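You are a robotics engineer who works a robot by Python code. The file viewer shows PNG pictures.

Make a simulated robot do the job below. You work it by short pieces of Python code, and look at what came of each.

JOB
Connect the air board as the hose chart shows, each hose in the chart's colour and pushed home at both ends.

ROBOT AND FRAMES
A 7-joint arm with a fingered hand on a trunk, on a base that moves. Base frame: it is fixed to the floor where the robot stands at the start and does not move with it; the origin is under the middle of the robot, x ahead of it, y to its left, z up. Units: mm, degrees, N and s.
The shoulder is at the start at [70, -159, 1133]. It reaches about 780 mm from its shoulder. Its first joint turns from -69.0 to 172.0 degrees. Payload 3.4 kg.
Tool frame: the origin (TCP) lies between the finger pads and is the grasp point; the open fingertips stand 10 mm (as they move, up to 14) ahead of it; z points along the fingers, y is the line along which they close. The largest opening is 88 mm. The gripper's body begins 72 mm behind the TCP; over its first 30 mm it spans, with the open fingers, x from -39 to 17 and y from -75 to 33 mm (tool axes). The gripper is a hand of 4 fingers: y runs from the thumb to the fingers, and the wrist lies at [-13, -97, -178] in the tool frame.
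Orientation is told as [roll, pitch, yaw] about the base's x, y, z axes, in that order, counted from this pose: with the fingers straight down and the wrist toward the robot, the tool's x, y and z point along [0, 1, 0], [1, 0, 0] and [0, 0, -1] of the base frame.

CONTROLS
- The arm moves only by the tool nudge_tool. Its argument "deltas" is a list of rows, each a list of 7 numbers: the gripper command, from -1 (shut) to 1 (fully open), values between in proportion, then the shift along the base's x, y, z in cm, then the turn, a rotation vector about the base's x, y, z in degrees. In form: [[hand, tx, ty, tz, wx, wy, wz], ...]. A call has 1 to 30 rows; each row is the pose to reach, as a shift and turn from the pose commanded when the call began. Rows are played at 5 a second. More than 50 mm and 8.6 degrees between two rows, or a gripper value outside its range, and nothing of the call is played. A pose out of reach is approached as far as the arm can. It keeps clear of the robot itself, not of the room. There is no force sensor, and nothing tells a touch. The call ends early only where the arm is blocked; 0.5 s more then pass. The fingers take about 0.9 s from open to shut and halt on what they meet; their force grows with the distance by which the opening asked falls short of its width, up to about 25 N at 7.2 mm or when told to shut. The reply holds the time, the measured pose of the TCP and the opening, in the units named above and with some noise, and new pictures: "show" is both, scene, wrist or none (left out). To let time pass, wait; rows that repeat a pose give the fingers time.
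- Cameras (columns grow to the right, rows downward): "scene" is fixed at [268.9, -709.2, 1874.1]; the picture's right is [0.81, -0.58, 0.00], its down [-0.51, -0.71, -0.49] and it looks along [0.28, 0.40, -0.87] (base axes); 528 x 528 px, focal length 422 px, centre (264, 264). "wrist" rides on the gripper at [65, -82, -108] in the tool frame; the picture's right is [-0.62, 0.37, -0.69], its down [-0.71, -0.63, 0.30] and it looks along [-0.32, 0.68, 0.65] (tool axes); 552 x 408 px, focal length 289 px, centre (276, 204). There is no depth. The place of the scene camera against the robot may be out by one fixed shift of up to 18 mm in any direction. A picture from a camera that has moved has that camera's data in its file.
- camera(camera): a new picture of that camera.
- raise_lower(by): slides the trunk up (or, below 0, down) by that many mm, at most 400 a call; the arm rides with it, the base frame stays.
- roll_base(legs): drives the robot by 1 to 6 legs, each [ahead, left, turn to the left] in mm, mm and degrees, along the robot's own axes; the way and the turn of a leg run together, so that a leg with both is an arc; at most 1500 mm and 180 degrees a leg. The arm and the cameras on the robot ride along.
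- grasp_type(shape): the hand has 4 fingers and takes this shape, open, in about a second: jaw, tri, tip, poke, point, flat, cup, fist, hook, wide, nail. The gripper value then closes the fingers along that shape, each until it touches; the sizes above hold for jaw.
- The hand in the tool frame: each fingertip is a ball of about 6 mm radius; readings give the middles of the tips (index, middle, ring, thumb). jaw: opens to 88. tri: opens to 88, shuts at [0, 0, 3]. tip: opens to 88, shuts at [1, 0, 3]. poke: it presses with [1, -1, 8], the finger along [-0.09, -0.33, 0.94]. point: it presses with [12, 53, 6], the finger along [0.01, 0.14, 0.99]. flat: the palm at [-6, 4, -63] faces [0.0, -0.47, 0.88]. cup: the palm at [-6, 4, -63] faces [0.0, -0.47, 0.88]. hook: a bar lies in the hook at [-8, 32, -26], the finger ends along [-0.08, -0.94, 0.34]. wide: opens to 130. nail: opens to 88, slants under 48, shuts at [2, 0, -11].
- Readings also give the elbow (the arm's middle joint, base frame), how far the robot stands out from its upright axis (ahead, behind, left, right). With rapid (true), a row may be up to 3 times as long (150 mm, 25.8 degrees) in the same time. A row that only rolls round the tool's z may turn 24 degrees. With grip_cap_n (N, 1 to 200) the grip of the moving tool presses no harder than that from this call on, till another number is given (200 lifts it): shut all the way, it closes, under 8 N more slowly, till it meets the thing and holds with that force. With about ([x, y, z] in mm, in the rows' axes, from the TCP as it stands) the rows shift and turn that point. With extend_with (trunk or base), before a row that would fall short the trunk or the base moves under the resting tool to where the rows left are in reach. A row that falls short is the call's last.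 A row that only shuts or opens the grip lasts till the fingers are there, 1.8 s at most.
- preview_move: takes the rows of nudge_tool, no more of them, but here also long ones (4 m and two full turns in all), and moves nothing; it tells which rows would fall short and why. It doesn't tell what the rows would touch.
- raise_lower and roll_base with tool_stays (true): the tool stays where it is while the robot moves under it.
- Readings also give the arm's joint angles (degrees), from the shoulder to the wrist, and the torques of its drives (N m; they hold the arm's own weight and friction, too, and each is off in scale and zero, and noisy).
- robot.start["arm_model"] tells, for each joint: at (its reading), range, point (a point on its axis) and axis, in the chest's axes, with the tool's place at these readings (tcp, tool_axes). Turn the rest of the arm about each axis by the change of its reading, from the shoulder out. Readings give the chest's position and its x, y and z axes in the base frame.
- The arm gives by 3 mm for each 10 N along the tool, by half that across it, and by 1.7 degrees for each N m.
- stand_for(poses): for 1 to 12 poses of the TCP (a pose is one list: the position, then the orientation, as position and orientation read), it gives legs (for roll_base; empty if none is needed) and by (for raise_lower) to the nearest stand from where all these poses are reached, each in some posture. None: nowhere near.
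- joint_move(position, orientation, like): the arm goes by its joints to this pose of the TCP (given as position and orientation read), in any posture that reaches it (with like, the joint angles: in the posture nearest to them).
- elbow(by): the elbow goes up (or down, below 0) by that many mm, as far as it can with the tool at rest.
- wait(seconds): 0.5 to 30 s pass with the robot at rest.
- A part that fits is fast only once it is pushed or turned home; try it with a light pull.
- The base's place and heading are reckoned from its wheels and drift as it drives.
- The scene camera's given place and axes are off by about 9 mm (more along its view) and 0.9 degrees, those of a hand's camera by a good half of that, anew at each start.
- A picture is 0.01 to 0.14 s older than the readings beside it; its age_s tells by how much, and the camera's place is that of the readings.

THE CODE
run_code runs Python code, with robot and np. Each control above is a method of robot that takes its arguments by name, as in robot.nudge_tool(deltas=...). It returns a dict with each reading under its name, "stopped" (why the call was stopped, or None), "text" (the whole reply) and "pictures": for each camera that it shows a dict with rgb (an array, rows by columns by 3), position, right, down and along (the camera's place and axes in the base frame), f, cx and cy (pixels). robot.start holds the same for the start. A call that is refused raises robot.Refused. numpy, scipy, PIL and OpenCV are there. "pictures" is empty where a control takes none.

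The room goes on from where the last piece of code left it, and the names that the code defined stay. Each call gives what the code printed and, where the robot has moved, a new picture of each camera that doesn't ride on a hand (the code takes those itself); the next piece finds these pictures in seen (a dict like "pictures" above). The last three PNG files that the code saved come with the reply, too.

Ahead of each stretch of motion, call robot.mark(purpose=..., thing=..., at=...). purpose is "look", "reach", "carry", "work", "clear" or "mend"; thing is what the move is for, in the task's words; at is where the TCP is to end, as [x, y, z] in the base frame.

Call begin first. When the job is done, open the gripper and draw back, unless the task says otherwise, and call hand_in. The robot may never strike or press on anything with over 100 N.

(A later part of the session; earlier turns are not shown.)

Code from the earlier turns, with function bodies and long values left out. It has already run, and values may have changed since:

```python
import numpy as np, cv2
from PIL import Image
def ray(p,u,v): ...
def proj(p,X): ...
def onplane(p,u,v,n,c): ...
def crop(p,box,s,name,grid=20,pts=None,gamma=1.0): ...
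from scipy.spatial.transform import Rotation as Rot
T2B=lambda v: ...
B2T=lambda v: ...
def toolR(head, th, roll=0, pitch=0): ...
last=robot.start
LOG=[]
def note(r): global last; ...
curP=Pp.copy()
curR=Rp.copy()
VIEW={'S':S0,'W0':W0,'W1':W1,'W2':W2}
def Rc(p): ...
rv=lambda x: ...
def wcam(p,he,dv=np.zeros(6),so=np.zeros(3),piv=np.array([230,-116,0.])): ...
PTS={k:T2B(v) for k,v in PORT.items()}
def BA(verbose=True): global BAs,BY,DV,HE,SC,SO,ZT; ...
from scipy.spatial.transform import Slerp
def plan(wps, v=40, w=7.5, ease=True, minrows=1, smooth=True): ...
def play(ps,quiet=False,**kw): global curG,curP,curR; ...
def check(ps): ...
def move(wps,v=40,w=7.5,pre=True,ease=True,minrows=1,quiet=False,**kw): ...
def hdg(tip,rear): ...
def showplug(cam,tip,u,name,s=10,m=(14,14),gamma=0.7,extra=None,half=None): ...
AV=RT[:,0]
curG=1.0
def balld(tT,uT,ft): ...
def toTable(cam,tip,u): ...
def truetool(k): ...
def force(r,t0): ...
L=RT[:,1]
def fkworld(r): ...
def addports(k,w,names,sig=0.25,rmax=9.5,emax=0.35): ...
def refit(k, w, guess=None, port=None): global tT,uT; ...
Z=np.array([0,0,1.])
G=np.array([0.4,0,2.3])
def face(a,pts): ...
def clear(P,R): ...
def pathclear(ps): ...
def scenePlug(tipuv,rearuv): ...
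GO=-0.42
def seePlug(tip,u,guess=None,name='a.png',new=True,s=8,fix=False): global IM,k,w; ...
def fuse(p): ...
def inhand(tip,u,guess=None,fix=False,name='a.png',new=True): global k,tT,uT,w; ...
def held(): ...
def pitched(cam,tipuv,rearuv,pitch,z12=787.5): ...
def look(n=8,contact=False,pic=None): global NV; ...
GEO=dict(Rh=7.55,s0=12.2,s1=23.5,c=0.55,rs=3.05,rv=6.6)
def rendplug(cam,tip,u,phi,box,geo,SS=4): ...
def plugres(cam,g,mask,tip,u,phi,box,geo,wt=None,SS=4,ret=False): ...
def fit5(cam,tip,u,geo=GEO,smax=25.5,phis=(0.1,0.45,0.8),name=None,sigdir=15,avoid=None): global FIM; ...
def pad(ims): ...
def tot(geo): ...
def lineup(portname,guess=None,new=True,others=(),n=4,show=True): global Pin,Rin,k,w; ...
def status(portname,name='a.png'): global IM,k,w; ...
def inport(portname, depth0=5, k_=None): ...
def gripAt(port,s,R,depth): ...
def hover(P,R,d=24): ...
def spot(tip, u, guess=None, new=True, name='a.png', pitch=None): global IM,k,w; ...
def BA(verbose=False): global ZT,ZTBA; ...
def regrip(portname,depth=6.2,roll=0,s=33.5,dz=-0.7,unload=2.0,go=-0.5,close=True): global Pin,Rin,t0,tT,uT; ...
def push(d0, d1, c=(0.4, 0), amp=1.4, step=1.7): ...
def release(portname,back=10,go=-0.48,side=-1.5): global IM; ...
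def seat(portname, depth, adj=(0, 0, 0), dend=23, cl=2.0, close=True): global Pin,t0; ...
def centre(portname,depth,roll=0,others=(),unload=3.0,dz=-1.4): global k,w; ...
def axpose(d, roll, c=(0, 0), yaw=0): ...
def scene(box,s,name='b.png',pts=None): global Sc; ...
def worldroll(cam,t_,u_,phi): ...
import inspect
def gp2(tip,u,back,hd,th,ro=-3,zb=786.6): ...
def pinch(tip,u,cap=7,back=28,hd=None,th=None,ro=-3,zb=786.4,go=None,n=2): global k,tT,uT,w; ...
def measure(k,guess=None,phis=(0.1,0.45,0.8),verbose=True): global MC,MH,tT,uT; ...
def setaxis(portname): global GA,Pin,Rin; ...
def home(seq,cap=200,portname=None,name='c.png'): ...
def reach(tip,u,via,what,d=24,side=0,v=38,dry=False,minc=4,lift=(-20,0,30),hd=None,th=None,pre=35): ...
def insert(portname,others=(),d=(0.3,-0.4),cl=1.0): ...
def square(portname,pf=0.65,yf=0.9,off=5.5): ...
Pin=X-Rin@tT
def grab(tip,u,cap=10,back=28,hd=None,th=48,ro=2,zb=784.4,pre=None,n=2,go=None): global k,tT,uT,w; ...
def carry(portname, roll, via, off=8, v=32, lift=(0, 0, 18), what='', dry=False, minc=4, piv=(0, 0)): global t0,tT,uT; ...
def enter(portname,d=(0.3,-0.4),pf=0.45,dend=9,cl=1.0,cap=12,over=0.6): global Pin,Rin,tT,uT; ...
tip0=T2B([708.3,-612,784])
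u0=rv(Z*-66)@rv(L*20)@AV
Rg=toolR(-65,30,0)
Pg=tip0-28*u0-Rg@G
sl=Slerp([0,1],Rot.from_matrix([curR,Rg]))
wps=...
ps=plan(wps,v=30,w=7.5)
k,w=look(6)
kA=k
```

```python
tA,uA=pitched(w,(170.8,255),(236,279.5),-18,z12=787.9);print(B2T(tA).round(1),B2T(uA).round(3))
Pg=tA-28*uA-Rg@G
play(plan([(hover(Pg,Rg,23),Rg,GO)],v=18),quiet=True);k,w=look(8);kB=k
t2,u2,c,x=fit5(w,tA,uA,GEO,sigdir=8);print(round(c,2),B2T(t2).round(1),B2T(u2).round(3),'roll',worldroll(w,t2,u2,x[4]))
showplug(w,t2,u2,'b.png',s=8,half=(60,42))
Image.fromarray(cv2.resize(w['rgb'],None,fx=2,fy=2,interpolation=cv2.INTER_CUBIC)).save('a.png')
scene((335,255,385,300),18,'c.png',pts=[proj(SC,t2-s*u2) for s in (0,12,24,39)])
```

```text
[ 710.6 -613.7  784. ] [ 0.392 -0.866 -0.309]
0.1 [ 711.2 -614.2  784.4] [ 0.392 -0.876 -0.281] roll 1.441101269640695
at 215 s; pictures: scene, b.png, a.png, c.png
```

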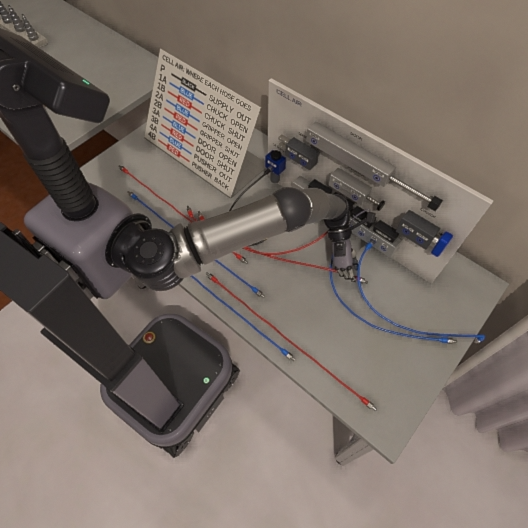

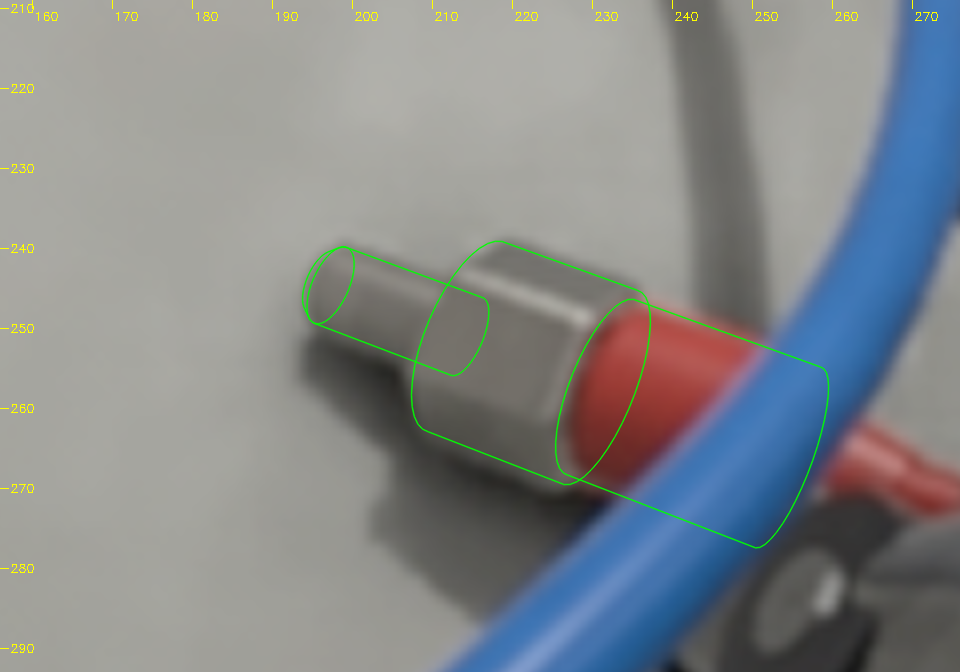

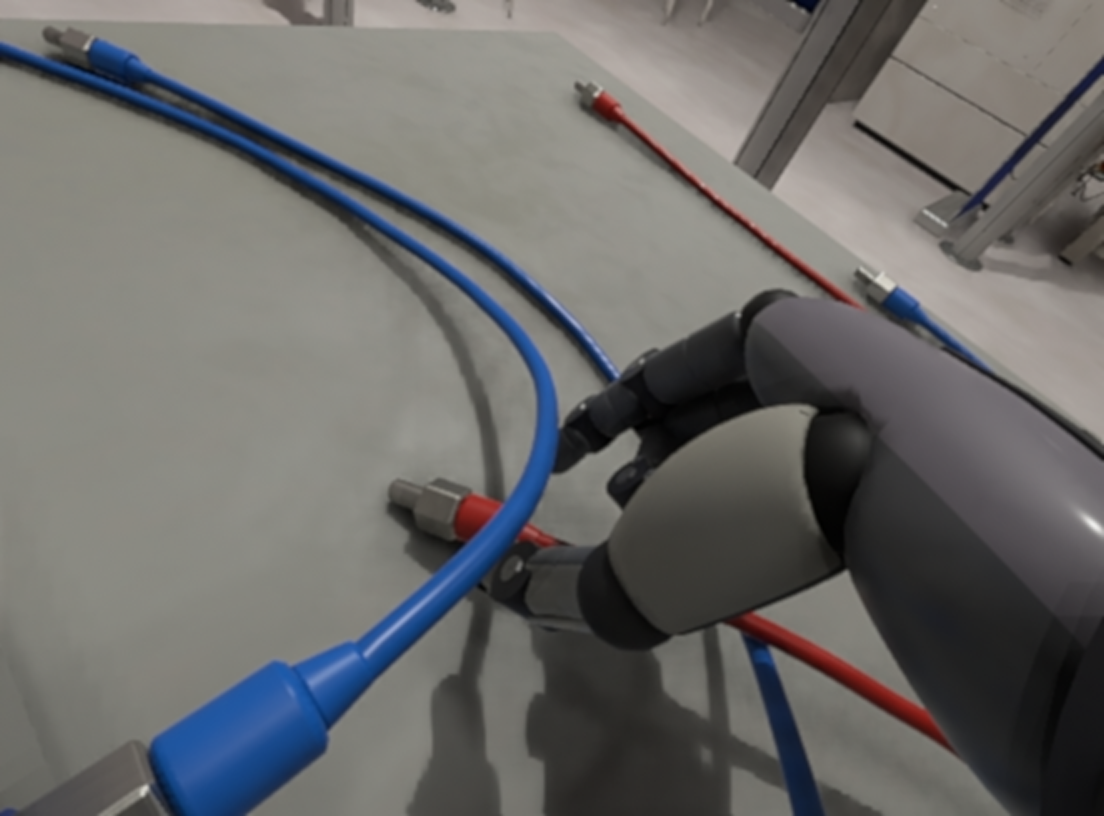

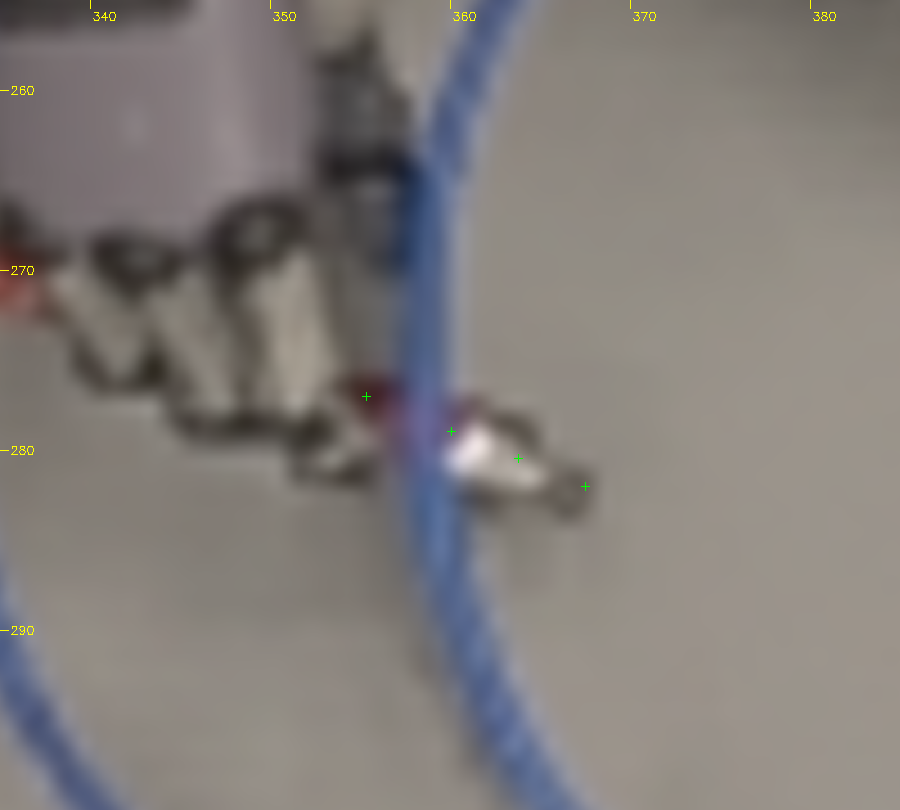

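```python
k0='W%d'%(int(kA[1:])-1);w0=wcam(VIEW[k0],HE);print(k0,VIEW[k0]['read']['clock'])
def redline(cam,pts,half=5):
    # sub-pixel centre of the red hose across the polyline
    from scipy.ndimage import map_coordinates
    im=cam['rgb'].astype(float);red=im[...,0]-(im[...,1]+im[...,2])/2;out=[]
    pts=np.array(pts,float)
    for i,p in enumerate(pts):
        t=pts[min(i+1,len(pts)-1)]-pts[max(i-1,0)];t/=np.linalg.norm(t);n=np.array([-t[1],t[0]]);s=np.arange(-half,half+.01,.25)
        v=np.mean([map_coordinates(red,[(p[1]+s*n[1]+a*t[1])-0.5*0,(p[0]+s*n[0]+a*t[0])],order=1) for a in(-1,0,1)],0);v=np.clip((v-v.min())/(np.percentile(v,85)-v.min()),0,1);v=np.clip(v*2-0.5,0,1)
        out.append(p+n*(s@v)/v.sum())
    return np.array(out)
l0=redline(w0,[(380,297),(382,304),(386,318),(391,335),(398,356),(404,377)],8);print(l0.round(1))
lB=redline(w,[(264,266),(269,268.5),(274,271)],7);lA=redline(wcam(VIEW[kA],HE),[(225,275),(230,277),(235,279)],7);print(lB.round(1),lA.round(1))
oB,d1=ray(w,*proj(w,t2));_,d2=ray(w,*lB[1]);nB=np.cross(d1,d2);nB/=np.linalg.norm(nB)
for q in l0:
    o,d=ray(w0,*q);X=o+d*((oB-o)@nB)/(d@nB);v=X-t2;print(B2T(X).round(1),'s',np.linalg.norm(v).round(1),'pitch',np.degrees(np.arcsin(v[2]/np.linalg.norm(v))).round(1),'hd',round(hdg(t2,X),1),round(d@nB,2),proj(SC,X).round(1))
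crop(w0,(350,270,420,340),10,'a.png',grid=10,pts=[proj(w0,t2-s*u2) for s in (24,39,50,60)]+list(l0))
```

```text
W111 211.5
[[380.9 296.7]
 [382.5 303.9]
 [386.8 317.8]
 [392.  334.7]
 [398.8 355.8]
 [404.9 376.7]]
[[264.  265.9]
 [269.1 268.2]
 [274.3 270.4]] [[225.4 274.1]
 [230.2 276.6]
 [235.2 278.6]]
[ 686.7 -597.   768.4] s 34.0 pitch -28.2 hd -35.2 -0.03 [356.7 286.8]
[ 678.9 -604.5  750.1] s 48.2 pitch -45.5 hd -16.7 -0.03 [356.1 293. ]
[ 668.5 -602.1  738.3] s 64.1 pitch -46.1 hd -15.9 -0.03 [352.6 296.7]
[ 655.9 -597.8  725.4] s 82.5 pitch -45.6 hd -16.6 -0.03 [348.2 300.6]
[ 641.8 -589.   715. ] s 101.3 pitch -43.2 hd -20.0 -0.03 [342.5 303.6]
[ 620.9 -589.3  686.1] s 135.7 pitch -46.4 hd -15.4 -0.02 [337.  312.5]
at 215 s; pictures: a.png
```

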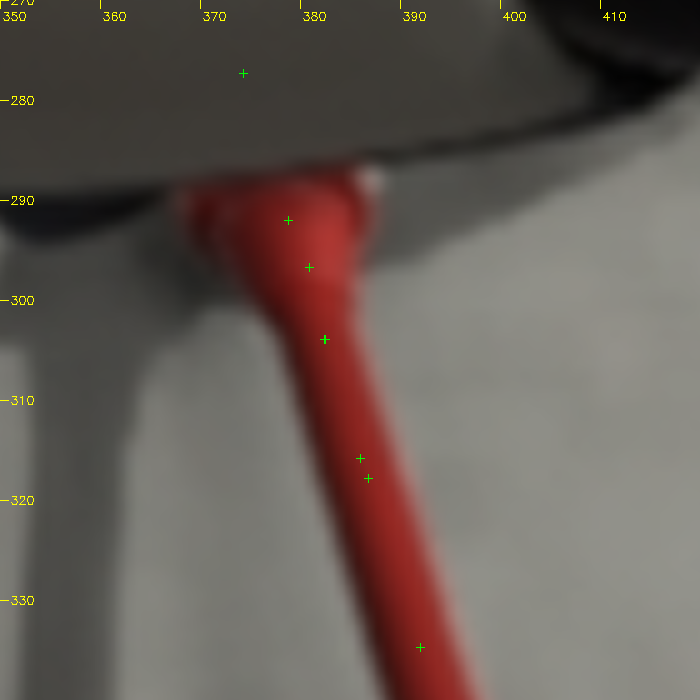

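```python
q0=proj(w,t2);q1=lB[1]
for pit in (16,19,22,25):
    A=onplane(w,*q0,[0,0,1],784.0);B=A
    for i in range(8): B=onplane(w,*q1,[0,0,1],784.0+np.linalg.norm(A-B)*np.sin(np.radians(pit)))
    uu=(A-B)/np.linalg.norm(A-B)
    print(pit,B2T(A).round(1),round(hdg(A,B),1),'W111',[proj(w0,A-s*uu).round(1).tolist() for s in (38.6,50)],'B',[proj(w,A-s*uu).round(1).tolist() for s in (23.7,38.6,50)],'scene',[proj(SC,A-s*uu).round(1).tolist() for s in (0,50,80)],'z28',round((A-28*uu)[2],1))
def tri2(c1,p1,c2,p2):
    o1,d1=ray(c1,*p1);o2,d2=ray(c2,*p2);t=np.linalg.lstsq(np.c_[d1,-d2],o2-o1,rcond=None)[0];return (o1+t[0]*d1+o2+t[1]*d2)/2,np.linalg.norm(o1+t[0]*d1-o2-t[1]*d2)
spl=np.array([(290,261.4),(310,265),(330.3,269.4),(343,273.6),(350,276.2),(356,278.4)],float);dense=np.concatenate([np.linspace(spl[i],spl[i+1],60) for i in range(len(spl)-1)])
for q in l0:
    o,d=ray(w0,*q);ts=np.arange(100,400,0.25);X=o+ts[:,None]*d;e=np.linalg.norm(proj(SC,X)[:,None]-dense[None],axis=2).min(1);X=X[e.argmin()];v=X-A
    print(B2T(X).round(1),'s',np.linalg.norm(v).round(1),'pitch',np.degrees(np.arcsin(v[2]/np.linalg.norm(v))).round(1),'hd',round(hdg(A,X),1))
```

```text
16 [ 711.  -614.4  784. ] -63.2 W111 [[380.8, 292.4], [385.3, 304.9]] B [[232.0, 256.0], [255.7, 263.8], [274.5, 270.0]] scene [[367.5, 282.1], [351.7, 276.4], [342.2, 273.0]] z28 791.7
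19 [ 711.  -614.4  784. ] -65.1 W111 [[380.2, 290.2], [384.5, 302.0]] B [[231.2, 255.7], [254.6, 263.5], [273.4, 269.7]] scene [[367.5, 282.1], [352.3, 275.6], [343.0, 271.7]] z28 793.1
22 [ 711.  -614.4  784. ] -67.2 W111 [[379.5, 287.8], [383.6, 298.8]] B [[230.2, 255.4], [253.3, 263.0], [272.0, 269.2]] scene [[367.5, 282.1], [352.8, 274.8], [343.9, 270.3]] z28 794.5
25 [ 711.  -614.4  784. ] -69.4 W111 [[378.7, 285.3], [382.6, 295.4]] B [[229.0, 255.0], [251.7, 262.5], [270.2, 268.6]] scene [[367.5, 282.1], [353.5, 274.0], [345.0, 269.0]] z28 795.8
[ 692.9 -578.8  793.4] s 41.0 pitch 13.2 hd -63.0
[ 690.6 -573.2  794.7] s 47.3 pitch 13.1 hd -63.6
[ 685.7 -563.1  797.5] s 58.8 pitch 13.3 hd -63.8
[ 680.4 -552.   800.7] s 71.5 pitch 13.5 hd -63.9
[ 674.4 -539.9  804.2] s 85.5 pitch 13.7 hd -63.9
[ 669.2 -529.3  806.6] s 97.5 pitch 13.4 hd -63.9
at 215 s; pictures: none, as the robot has not moved
```

```python
pit=16.5;A=onplane(w,*q0,[0,0,1],784.0);B=A
for i in range(8): B=onplane(w,*q1,[0,0,1],784.0+np.linalg.norm(A-B)*np.sin(np.radians(pit)))
tip,u=A,(A-B)/np.linalg.norm(A-B)
Rg=toolR(hdg(tip,tip-u),31,0);Gp=tip-28*u;Pg=Gp-Rg@G-1.9*Z;print(clear(Pg,Rg),B2T(Gp))
r=play([(hover(Pg,Rg,12),Rg,GO),(hover(Pg,Rg,3),Rg,GO),(Pg,Rg,GO)],quiet=True)
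k,w=look(6);Pa,Ra=truetool(k);f=np.array(r['fingertips'])
print('G-axis',B2T(Pa+Ra@G-Gp).round(1),'ball z',[round(float((Pa+Ra@f[i])[2]),1) for i in range(4)],balld(Ra.T@(tip-Pa),Ra.T@u,f),B2T(np.array(r['position'])-Pg).round(1))
showplug(w,tip,u,'b.png',s=8,half=(60,42))
Image.fromarray(cv2.resize(w['rgb'],None,fx=1.5,fy=1.5,interpolation=cv2.INTER_CUBIC)).save('a.png')
```

```text
(5.3, 'cam', 'valves') [ 699.05342282 -590.41299058  791.95242965]
G-axis [-0.4  0.4 -1.9] ball z [789.5, 822.6, 822.0, 790.3] [(27.7, 19.5), (28.0, 19.6)] [-0.   0.6 -0.1]
at 216 s; pictures: scene, b.png, a.png
```

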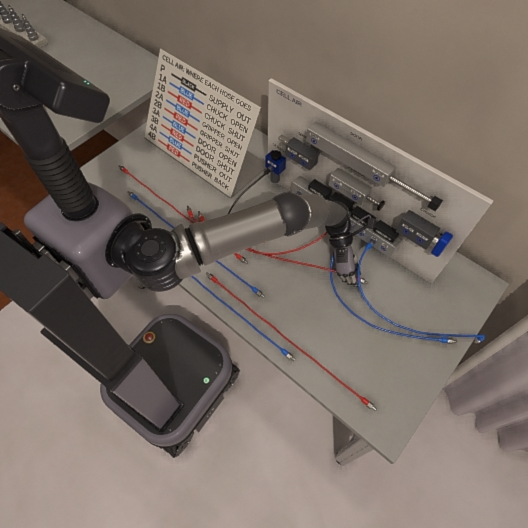

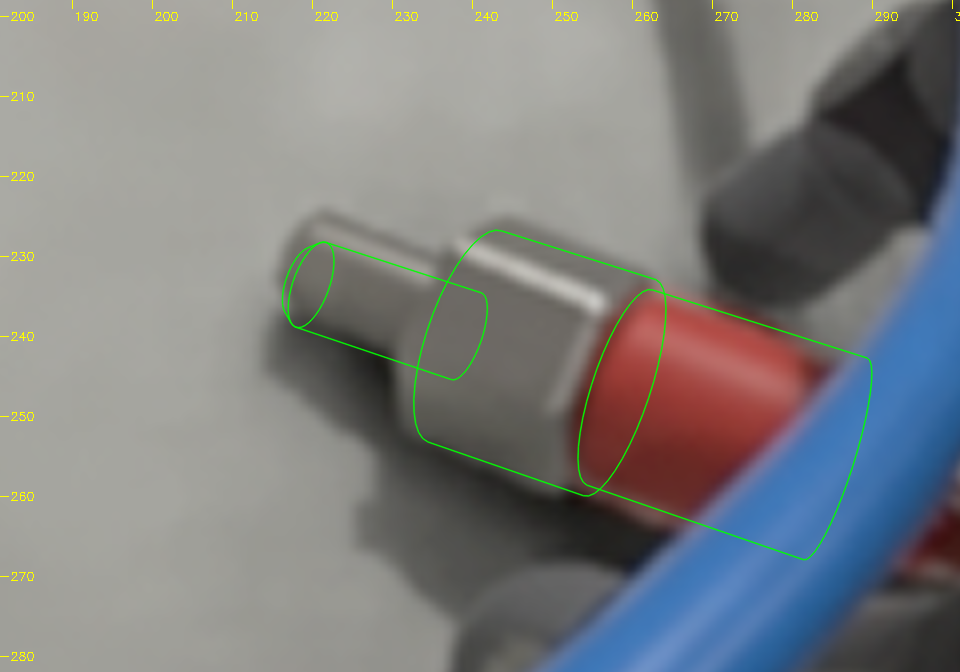

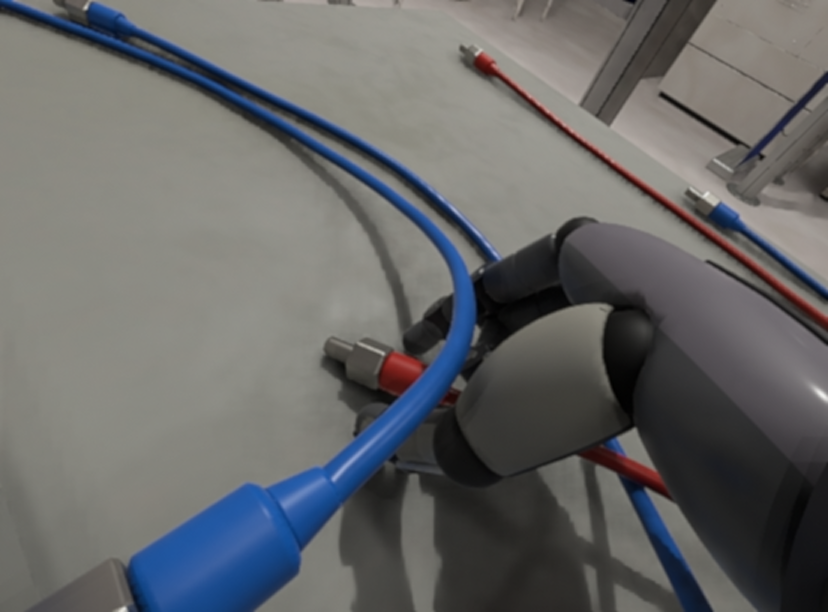

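```python
av=[(Pa+Ra@(f[3]+[0,0,-3]),7)]
t3,u3=tip,u
for it in range(2): t3,u3,c,x=fit5(w,t3,u3,GEO,sigdir=8,avoid=av)
print(round(c,2),B2T(t3).round(1),B2T(u3).round(3))
qa,qb=proj(w,t3),proj(w,t3-30*u3)
for pit in (6,9,12,15):
    A,uu=pitched(w,qa,qb,-pit,z12=781+6.55*np.cos(np.radians(pit)))
    print(pit,B2T(A).round(1),round(hdg(A,A-uu),1),B2T(A-28*uu).round(1),balld(Ra.T@(A-Pa),Ra.T@uu,f),proj(SC,A).round(1))
showplug(w,t3,u3,'b.png',s=8,half=(60,42))
scene((300,245,385,300),12,'c.png',pts=[proj(SC,t2-s*u2) for s in (0,12,24,39)]+list(spl))
```

```text
0.14 [ 710.5 -616.2  785.2] [ 0.379 -0.897 -0.229]
6 [ 711.  -615.7  786.2] -62.1 [ 697.9 -591.1  789.1] [(29.0, 18.1), (28.2, 20.9)] [368. 282.]
9 [ 710.7 -616.1  785.5] -64.1 [ 698.6 -591.2  789.9] [(28.6, 18.6), (29.2, 20.3)] [368.  282.3]
12 [ 710.3 -616.4  784.8] -66.2 [ 699.3 -591.3  790.6] [(28.1, 19.2), (30.2, 19.7)] [368.  282.6]
15 [ 710.  -616.8  784.1] -68.4 [ 700.  -591.6  791.3] [(27.7, 19.9), (31.2, 19.1)] [368.  282.8]
at 216 s; pictures: b.png, c.png
```

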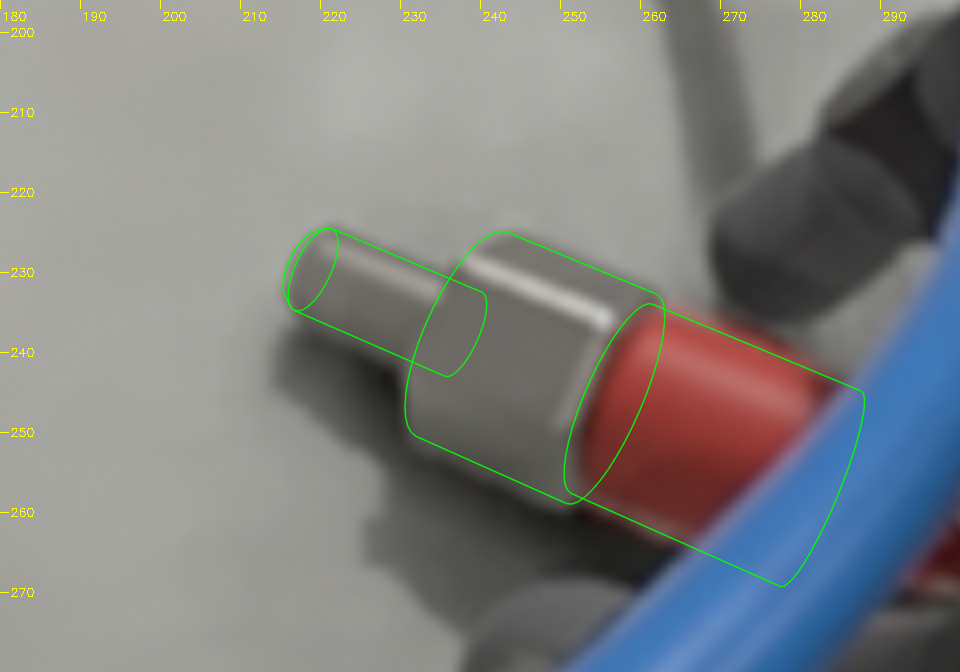

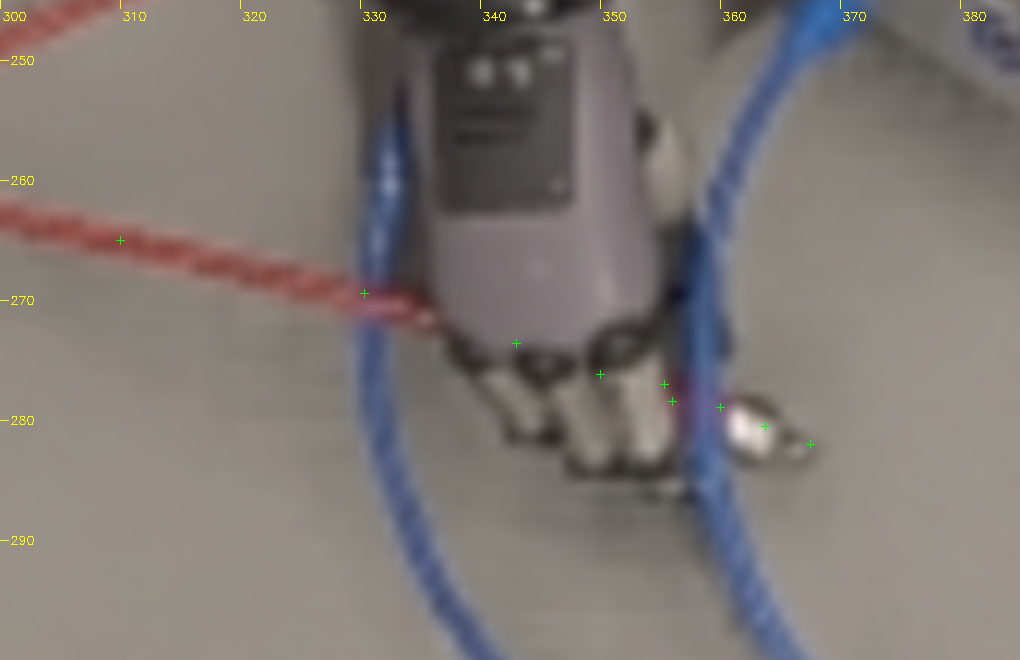

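```python
src=inspect.getsource(measure).replace("M=(b0+b1)/2;yv=Ra[:,1]","yv=Ra[:,1];M=(b0+b1)/2+0.6*yv");exec(src)
tip,u=pitched(w,qa,qb,-12.5,z12=787.4)
P1=curP+1.0*u*[1,1,0]
r=play([(P1,curR,-1)],quiet=True,grip_cap_n=7);print(r['clock'],r['fingertips'][0],r['fingertips'][3])
assert held()
uT=curR.T@u;uT[1]=0;uT/=np.linalg.norm(uT);tT=G+28*uT
robot.mark(purpose='carry',thing='red hose plug to 3B',at=[float(x) for x in PTS['3B']-36*AV])
carry('3B',0,[([694,-547,824],0.3),([710,-528,852],0.75)],lift=(-5,18,12),v=28,what='red hose plug to 3B',piv=(6,3))
assert held()
lineup('3B',others=['4B'],n=2)
Pa,Ra=truetool(k);e=B2T(Pa+Ra@tT-PTS['3B'])
if MC<0.3 and np.hypot(e[1],e[2])<8 and MH>-2.3:
    enter('3B',d=(0.5,0),cap=9,dend=8.5);status('3B','c.png');print(last['clock']);t_,u_=inport('3B',5.5)
```

```text
218.0 [0.8, 7.9, 3.3] [-0.5, -13.2, 1.6]
12 rows (11.7, 'cam', 'valves') every row is in reach
t 221.1 tcp [ 753.5 -522.2  853.4] err [-0.5 -0.2 -0.1] 0.2 gap 10.6 q [122, 34, 0, 102, 41, 47, 22]
held
3B [-0.9  0.2] 0.08 ; 4B [-0.6  0.3] 0.19 ; 
t 221.1 fit 0.19 dir [0.994 0.045 0.095] s 28.5 axis above tips 1.7 lean 32.3 tips [0.8 7.9 3.3] [ -0.5 -13.2   1.6]
tip-port [-8.8  2.9  4.3] port [ 791.8 -521.9  851.9]
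defl [-4.1 -1.3  0.7] F [ 6.6  1.1 -2.4] tips [2.2 9.1 3.8] [  0.3 -11.8   1.4] sep 21.1 tip-port [5.2 0.6 0.7]
222.9
fit 0.28 depth 4.5 dir [ 0.998 -0.038 -0.058] across [-0.1 -0.4  0.3] s 26.6 axis-tips [0.1 0.6 1.9] tips-port [-22.2  -0.1  -0.3]
at 223 s; pictures: scene, a.png, c.png
```

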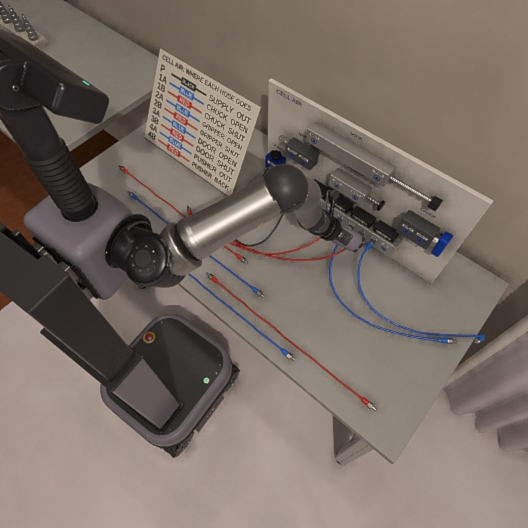

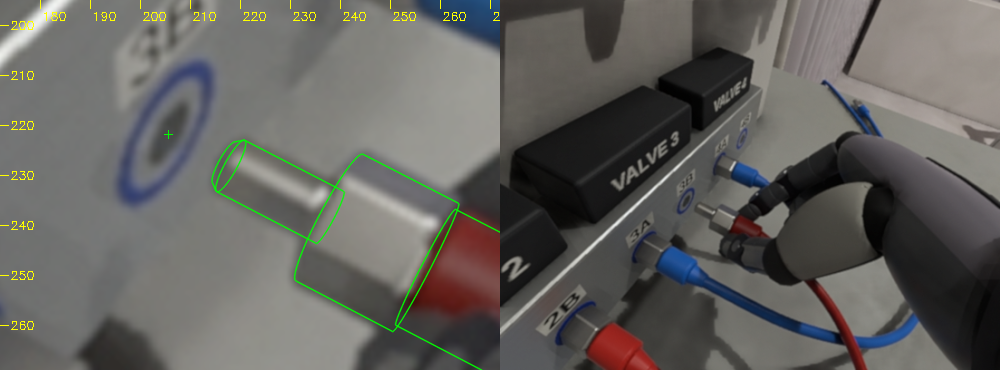

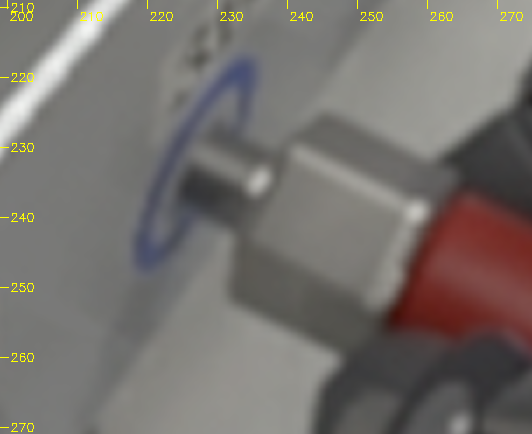

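```python
def finish(portname,t_,u_,cl=3.5,dend=20,cap=18,tw=6,cz=-0.9):
    global tT,uT
    Pa,Ra=truetool(k);tT=Ra.T@(t_-Pa);uT=Ra.T@u_;setaxis(portname)
    d0=(curP-Pin)@AV
    seq=[(d0+2,0,.45*cl,.4*cz),(12.7,0,.55*cl,.6*cz),(14.5,tw,.66*cl,.8*cz),(16,0,.75*cl,cz),(17.5,-tw,.86*cl,cz),(dend-1,0,.95*cl,cz),(dend,0,cl,cz)]
    c=pathclear([axpose(min(d,14),r,(0,0)) for d,r,_,_ in seq]);print('clear',c);assert c[0]>1.5
    return home(seq,cap=cap,portname=portname)
finish('3B',t_,u_);print(last['clock'])
```

```text
s 26.6 cmd now [8.6 1.8 0.8]
clear (12.7, 'cam', 'pusher')
defl [-6.3 -3.   0.8] F [14.5  2.5 -2.4] tips [1.1 8.6 2.1] [ -0.4 -10.9   2. ] sep 19.6 tip-port [13.7 -0.6 -1.8]
224.6
at 225 s; pictures: scene, c.png
```

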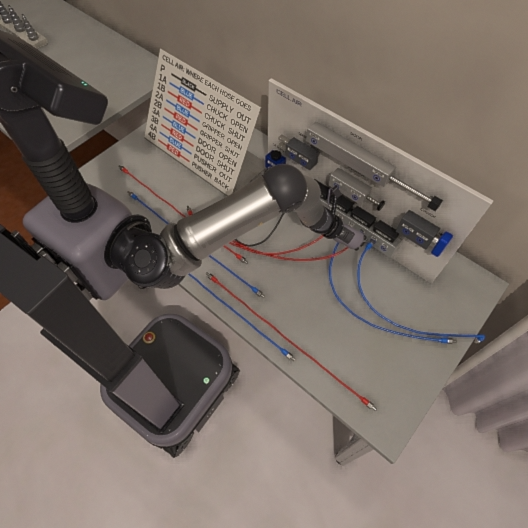

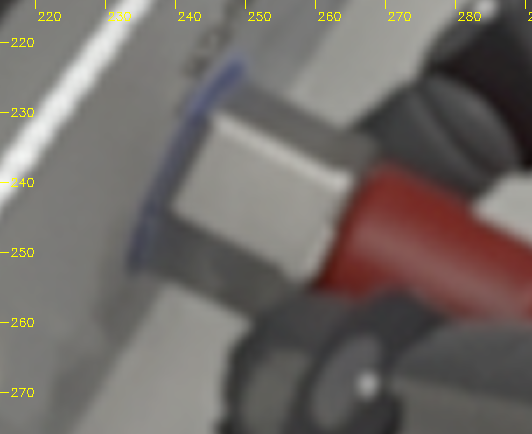

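```python
release('3B',back=9,side=-2.5,go=-0.5)
scene((100,150,400,380),4,'b.png')
Image.fromarray(cv2.resize(w['rgb'],None,fx=1.5,fy=1.5,interpolation=cv2.INTER_CUBIC)).save('a.png')
```

```text
at 226 s; pictures: scene, c.png, b.png, a.png
```

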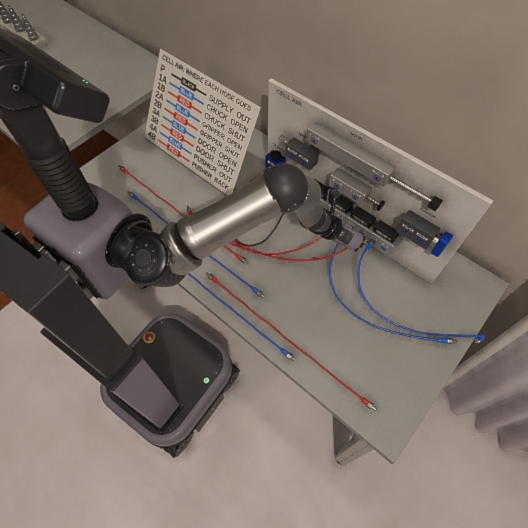

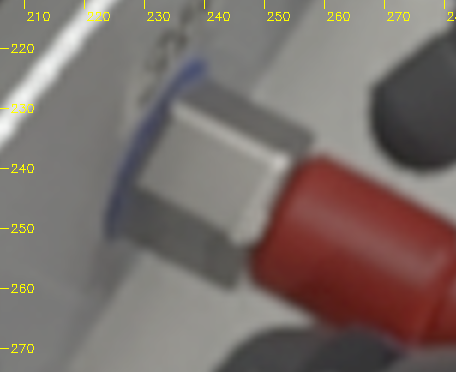

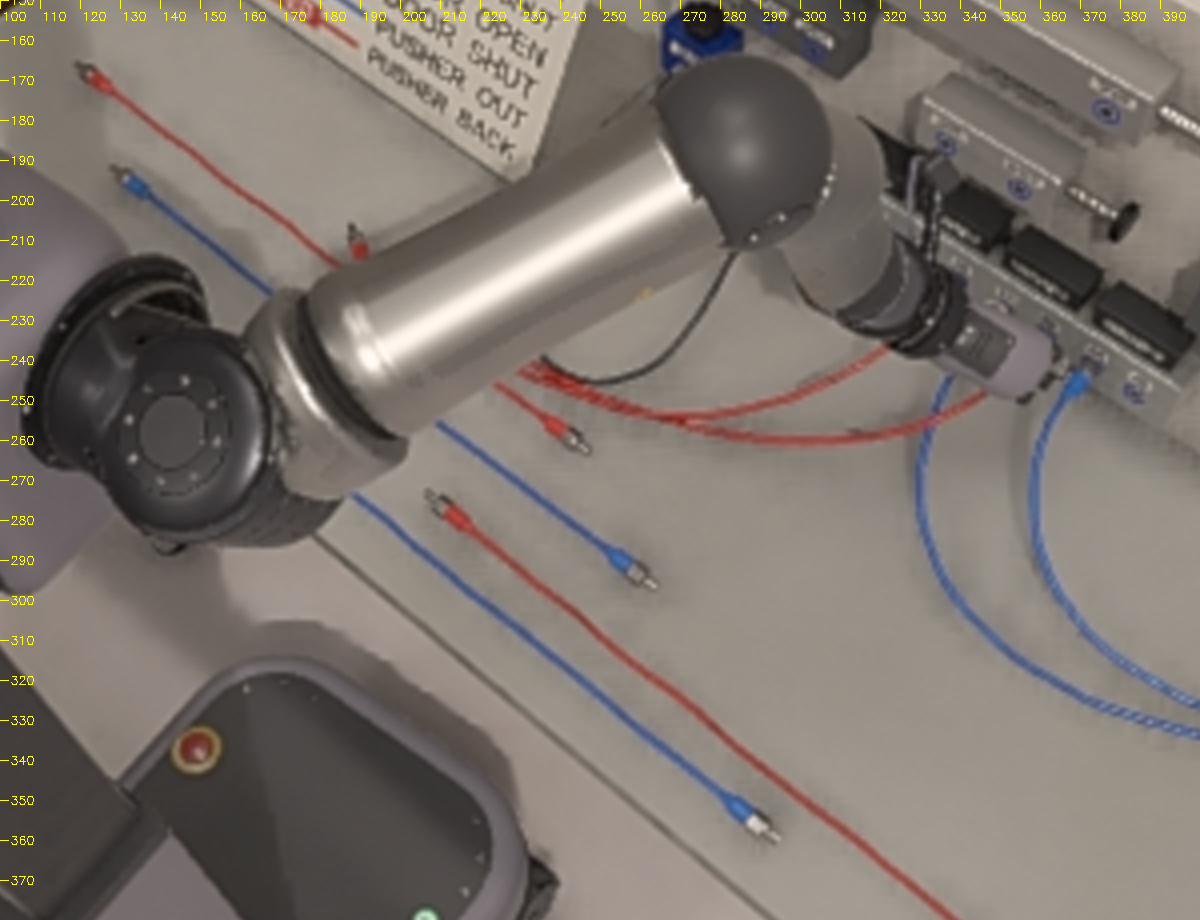

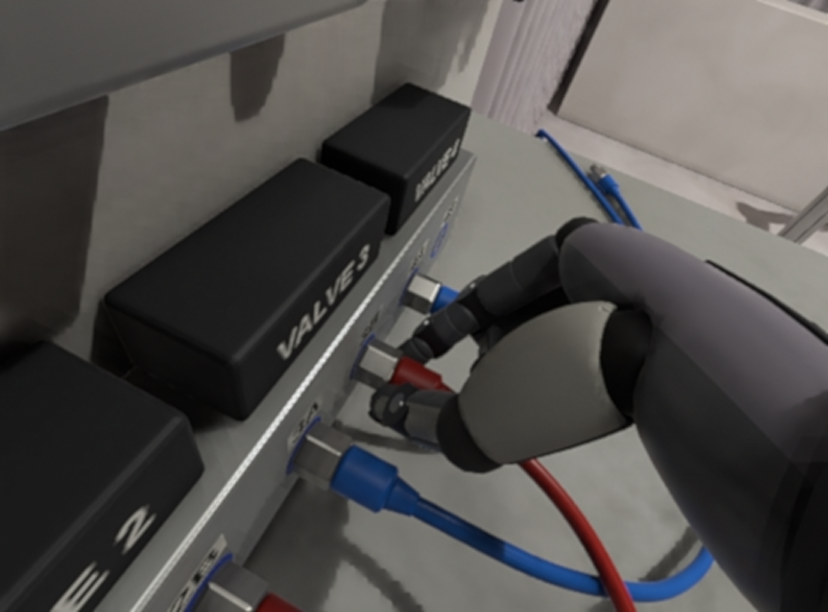

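```python
TH=48;GO=-0.46
def reach(tip,u,via,what,d=24,side=0,v=38,dry=False,minc=4,lift=(-20,0,30),hd=None,th=None,pre=35,ro=2):
    P,R=gp2(tip,u,28,hdg(tip,tip-u) if hd is None else hd,TH if th is None else th,ro);sl=Slerp([0,1],Rot.from_matrix([curR,R]))
    wps=[(curP+T2B(lift),curR,curG)]+[(T2B(p),sl(s).as_matrix(),GO) for p,s in via]+[(hover(P,R,d+pre)+side*AV,sl(0.93).as_matrix(),GO),(hover(P,R,d)+side*AV,R,GO)]
    ps=plan(wps,v=v);c=pathclear(ps);t=check(ps);print(len(ps),'rows',c,clear(P,R),t)
    if dry: return ps
    assert c[0]>minc and 'fall short' not in t
    robot.mark(purpose='reach',thing=what,at=[float(x) for x in P]);return play(ps)
tip,u,hd=scenePlug((247.3,262.6),(232,252));print(B2T(tip),hd)
reach(tip,u,[([660,-420,900],0.35),([560,-275,875],0.75)],'right plug of the red hose for 4B',lift=(-16,0,26))
tip,u=spot(tip,u);scene((100,150,400,380),4,'b.png')
```

```text
[ 534.2695735  -308.97991383  787.6       ] -87.94862004520276
14 rows (28.6, 'cam', 'pusher') (77.7, 'wrist', 'chart') every row is in reach
t 229.0 tcp [ 531.8 -260.8  806.4] err [-0.4  0.3  2.5] 0.3 gap 21.9 q [95, 0, 33, 84, 132, 88, 79]
plug [ 532.8 -311.2  787.6] hd -90.7 moved [-1.5 -2.3 -0. ] fit 0.11 pitch 1.5
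at 229 s; pictures: scene, a.png, b.png
```

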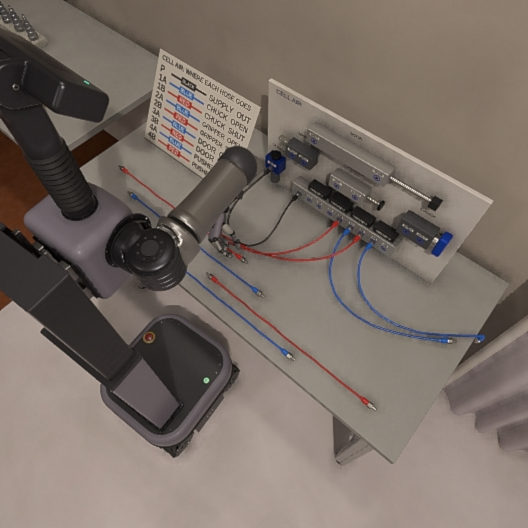

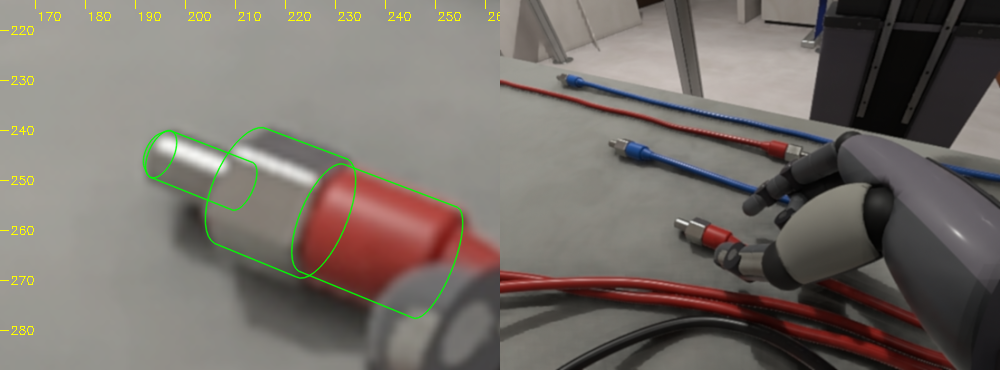

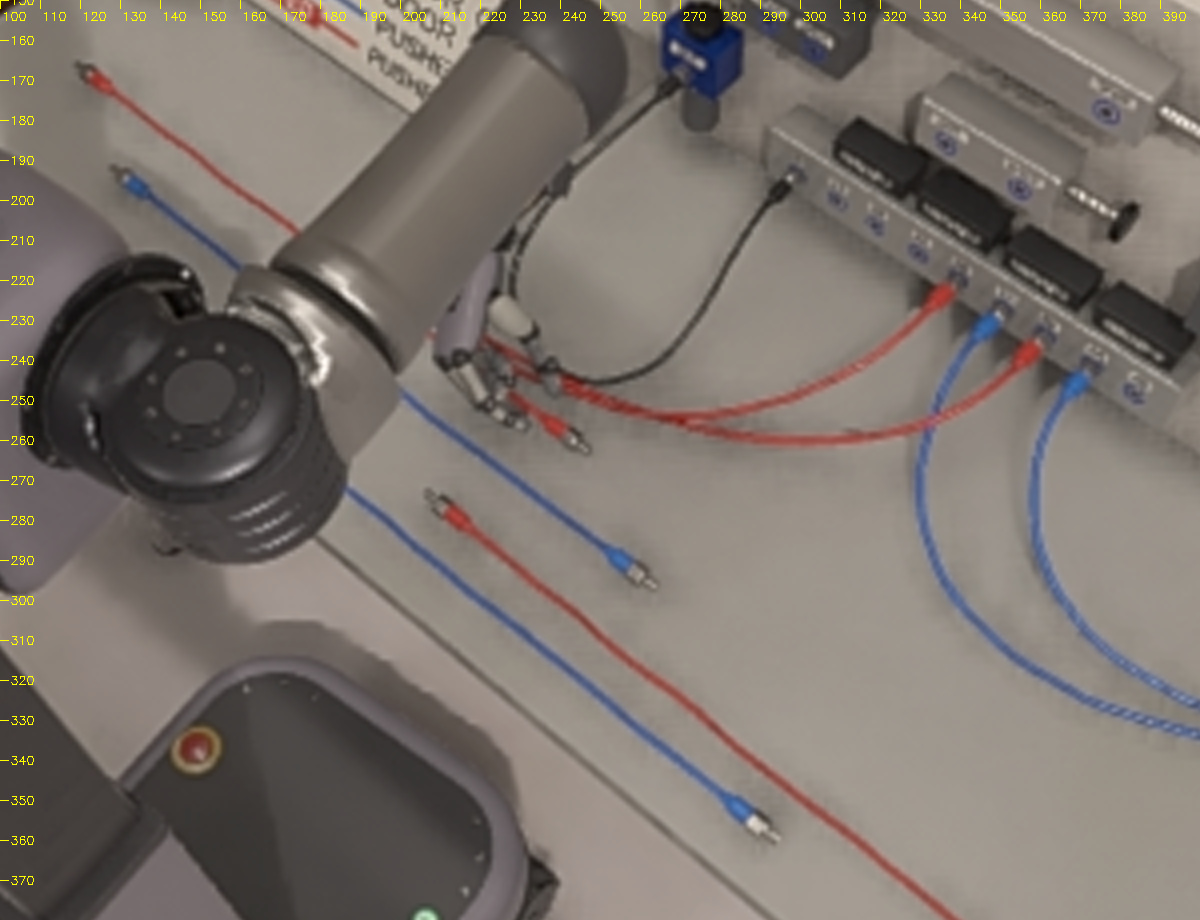

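```python
def grab(tip,u,cap=7,back=27.5,hd=None,th=48,ro=2,zb=784.6,zp=780.5,pre=None,n=2,go=None,hold=3):
    global tT,uT,k,w
    go=GO if go is None else go
    P,R=gp2(tip,u,back,hdg(tip,tip-u) if hd is None else hd,th,ro,zb)
    ps=[(P+(curP-P)*0.45*Z-R[:,2]*[1,1,0]*6,R,go)] if pre is None else []
    r=play(ps+[(P+[0,0,3.5],R,go),(P,R,go),(P,R,-1)]+[(P+(zp-zb)*Z,R,-1)]*hold,quiet=True,grip_cap_n=cap)
    k,w=look(n,contact=True);Pa,Ra=truetool(k);f=np.array(r['fingertips'])
    yv=Ra[:,1].copy();yv[2]=0;M=Pa+Ra@(f[0]+f[3])/2+0.6*yv;tip=tip+yv*((M-(tip-back*u))@yv)
    av=[(Pa+Ra@(f[3]+[0,0,-3]),7)]
    for it in range(2):
        t2,u2,c,x=fit5(w,tip,u,GEO,sigdir=3,avoid=av,phis=(0.1,0.45,0.8) if it==0 else (x[4],));tip,u=toTable(w,t2,u2)
    tT=Ra.T@(tip-Pa);uT=Ra.T@u
    print('t',r['clock'],'defl',B2T(Pa-curP).round(1),'fit',round(c,2),'tT',tT.round(1),uT.round(3),balld(tT,uT,f),'ball z',[round(float((Pa+Ra@f[i])[2]),1) for i in (0,3)],f[0],f[3])
    showplug(w,tip,u,'b.png',s=5,half=(50,37));return c
c=grab(tip,u)
assert held()
Rm=toolR(-75,46,0)
robot.mark(purpose='carry',thing='red hose plug to 4B',at=[float(x) for x in PTS['4B']-36*AV])
move([(curP+T2B([0,-6,22]),curR,-1),(T2B([535,-400,828]),Slerp([0,1],Rot.from_matrix([curR,Rm]))(0.4).as_matrix(),-1),(T2B([555,-530,836]),Rm,-1)],v=42)
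k,w=look(3);Pa,Ra,w=measure(k);showplug(w,Pa+Ra@tT,Ra@uT,'a.png',s=7)
```

```text
t 231.3 defl [-5.3  1.9  7.1] fit 0.18 tT [19.7  2.1 24.2] [0.661 0.044 0.749] [(26.0, 11.1), (28.5, 10.8)] ball z [786.3, 788.4] [ 1.5 12.   5. ] [  1.6 -10.    2.8]
t 233.5 tcp [ 553.4 -530.   836.6] err [-1.6  0.   0.6] 0.3 gap 3.0 q [114, 27, 6, 104, 104, 74, 56]
t 233.5 fit 0.17 dir [ 0.302 -0.947  0.109] s 27.4 axis above tips -2.0 lean 39.7 tips [ 0.5 11.2  3.7] [  0.4 -10.5   2.9]
at 234 s; pictures: scene, b.png, a.png
```

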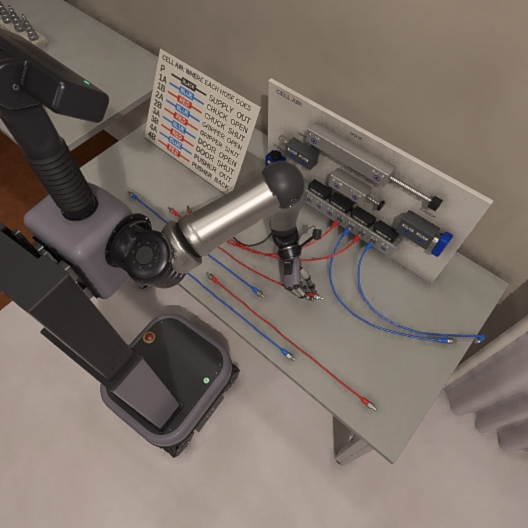

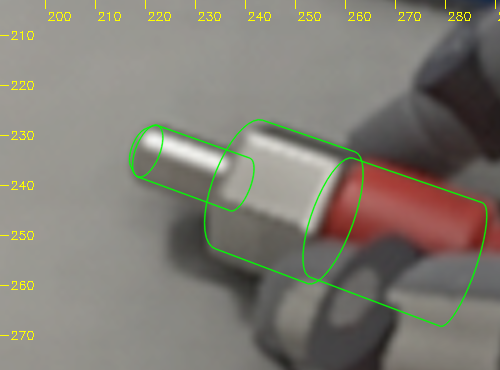

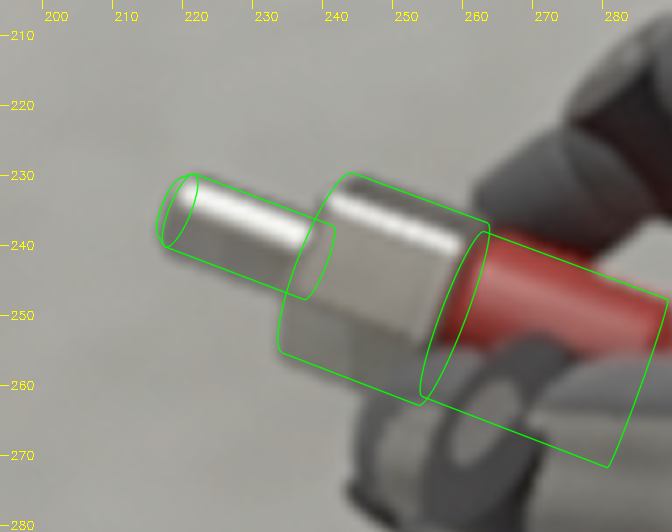

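```python
Rf=toolR(-80,40,0);Pf=T2B([553,-532,793.5])
robot.mark(purpose='mend',thing='grip the red plug anew with the nails',at=[float(x) for x in Pf])
move([(Pf,Rf,-1)],v=22)
r=note(robot.grasp_type(shape='nail'));curG=1.0;print(r['fingertips'],r['finger_gap'])
r=play([(curP,curR,-0.4)]);print(r['fingertips'],r['finger_gap'])
k,w=look(6)
Image.fromarray(cv2.resize(w['rgb'],None,fx=2,fy=2,interpolation=cv2.INTER_CUBIC)).save('a.png')
crop(w,(195,190,335,320),7,'b.png',gamma=0.6,grid=10)
```

```text
t 234.7 tcp [ 550.9 -533.4  794.8] err [-2.1 -1.4  1.3] 0.1 gap 3.2 q [107, 31, 8, 96, 108, 71, 50]
[[-0.3, 47.9, 2.2], [-6.9, -2.3, -40.5], [-20.4, -6.4, -47.3], [-0.3, -47.1, 2.0]] 76.3
t 238.1 tcp [ 551.  -533.4  794.9] err [-2.  -1.4  1.4] 0.1 gap 26.7 q [107, 31, 8, 96, 108, 71, 50]
[[1.9, 19.0, -11.3], [-6.9, -2.3, -40.5], [-20.4, -6.4, -47.3], [0.8, -19.6, -12.2]] 26.7
at 238 s; pictures: scene, a.png, b.png
```

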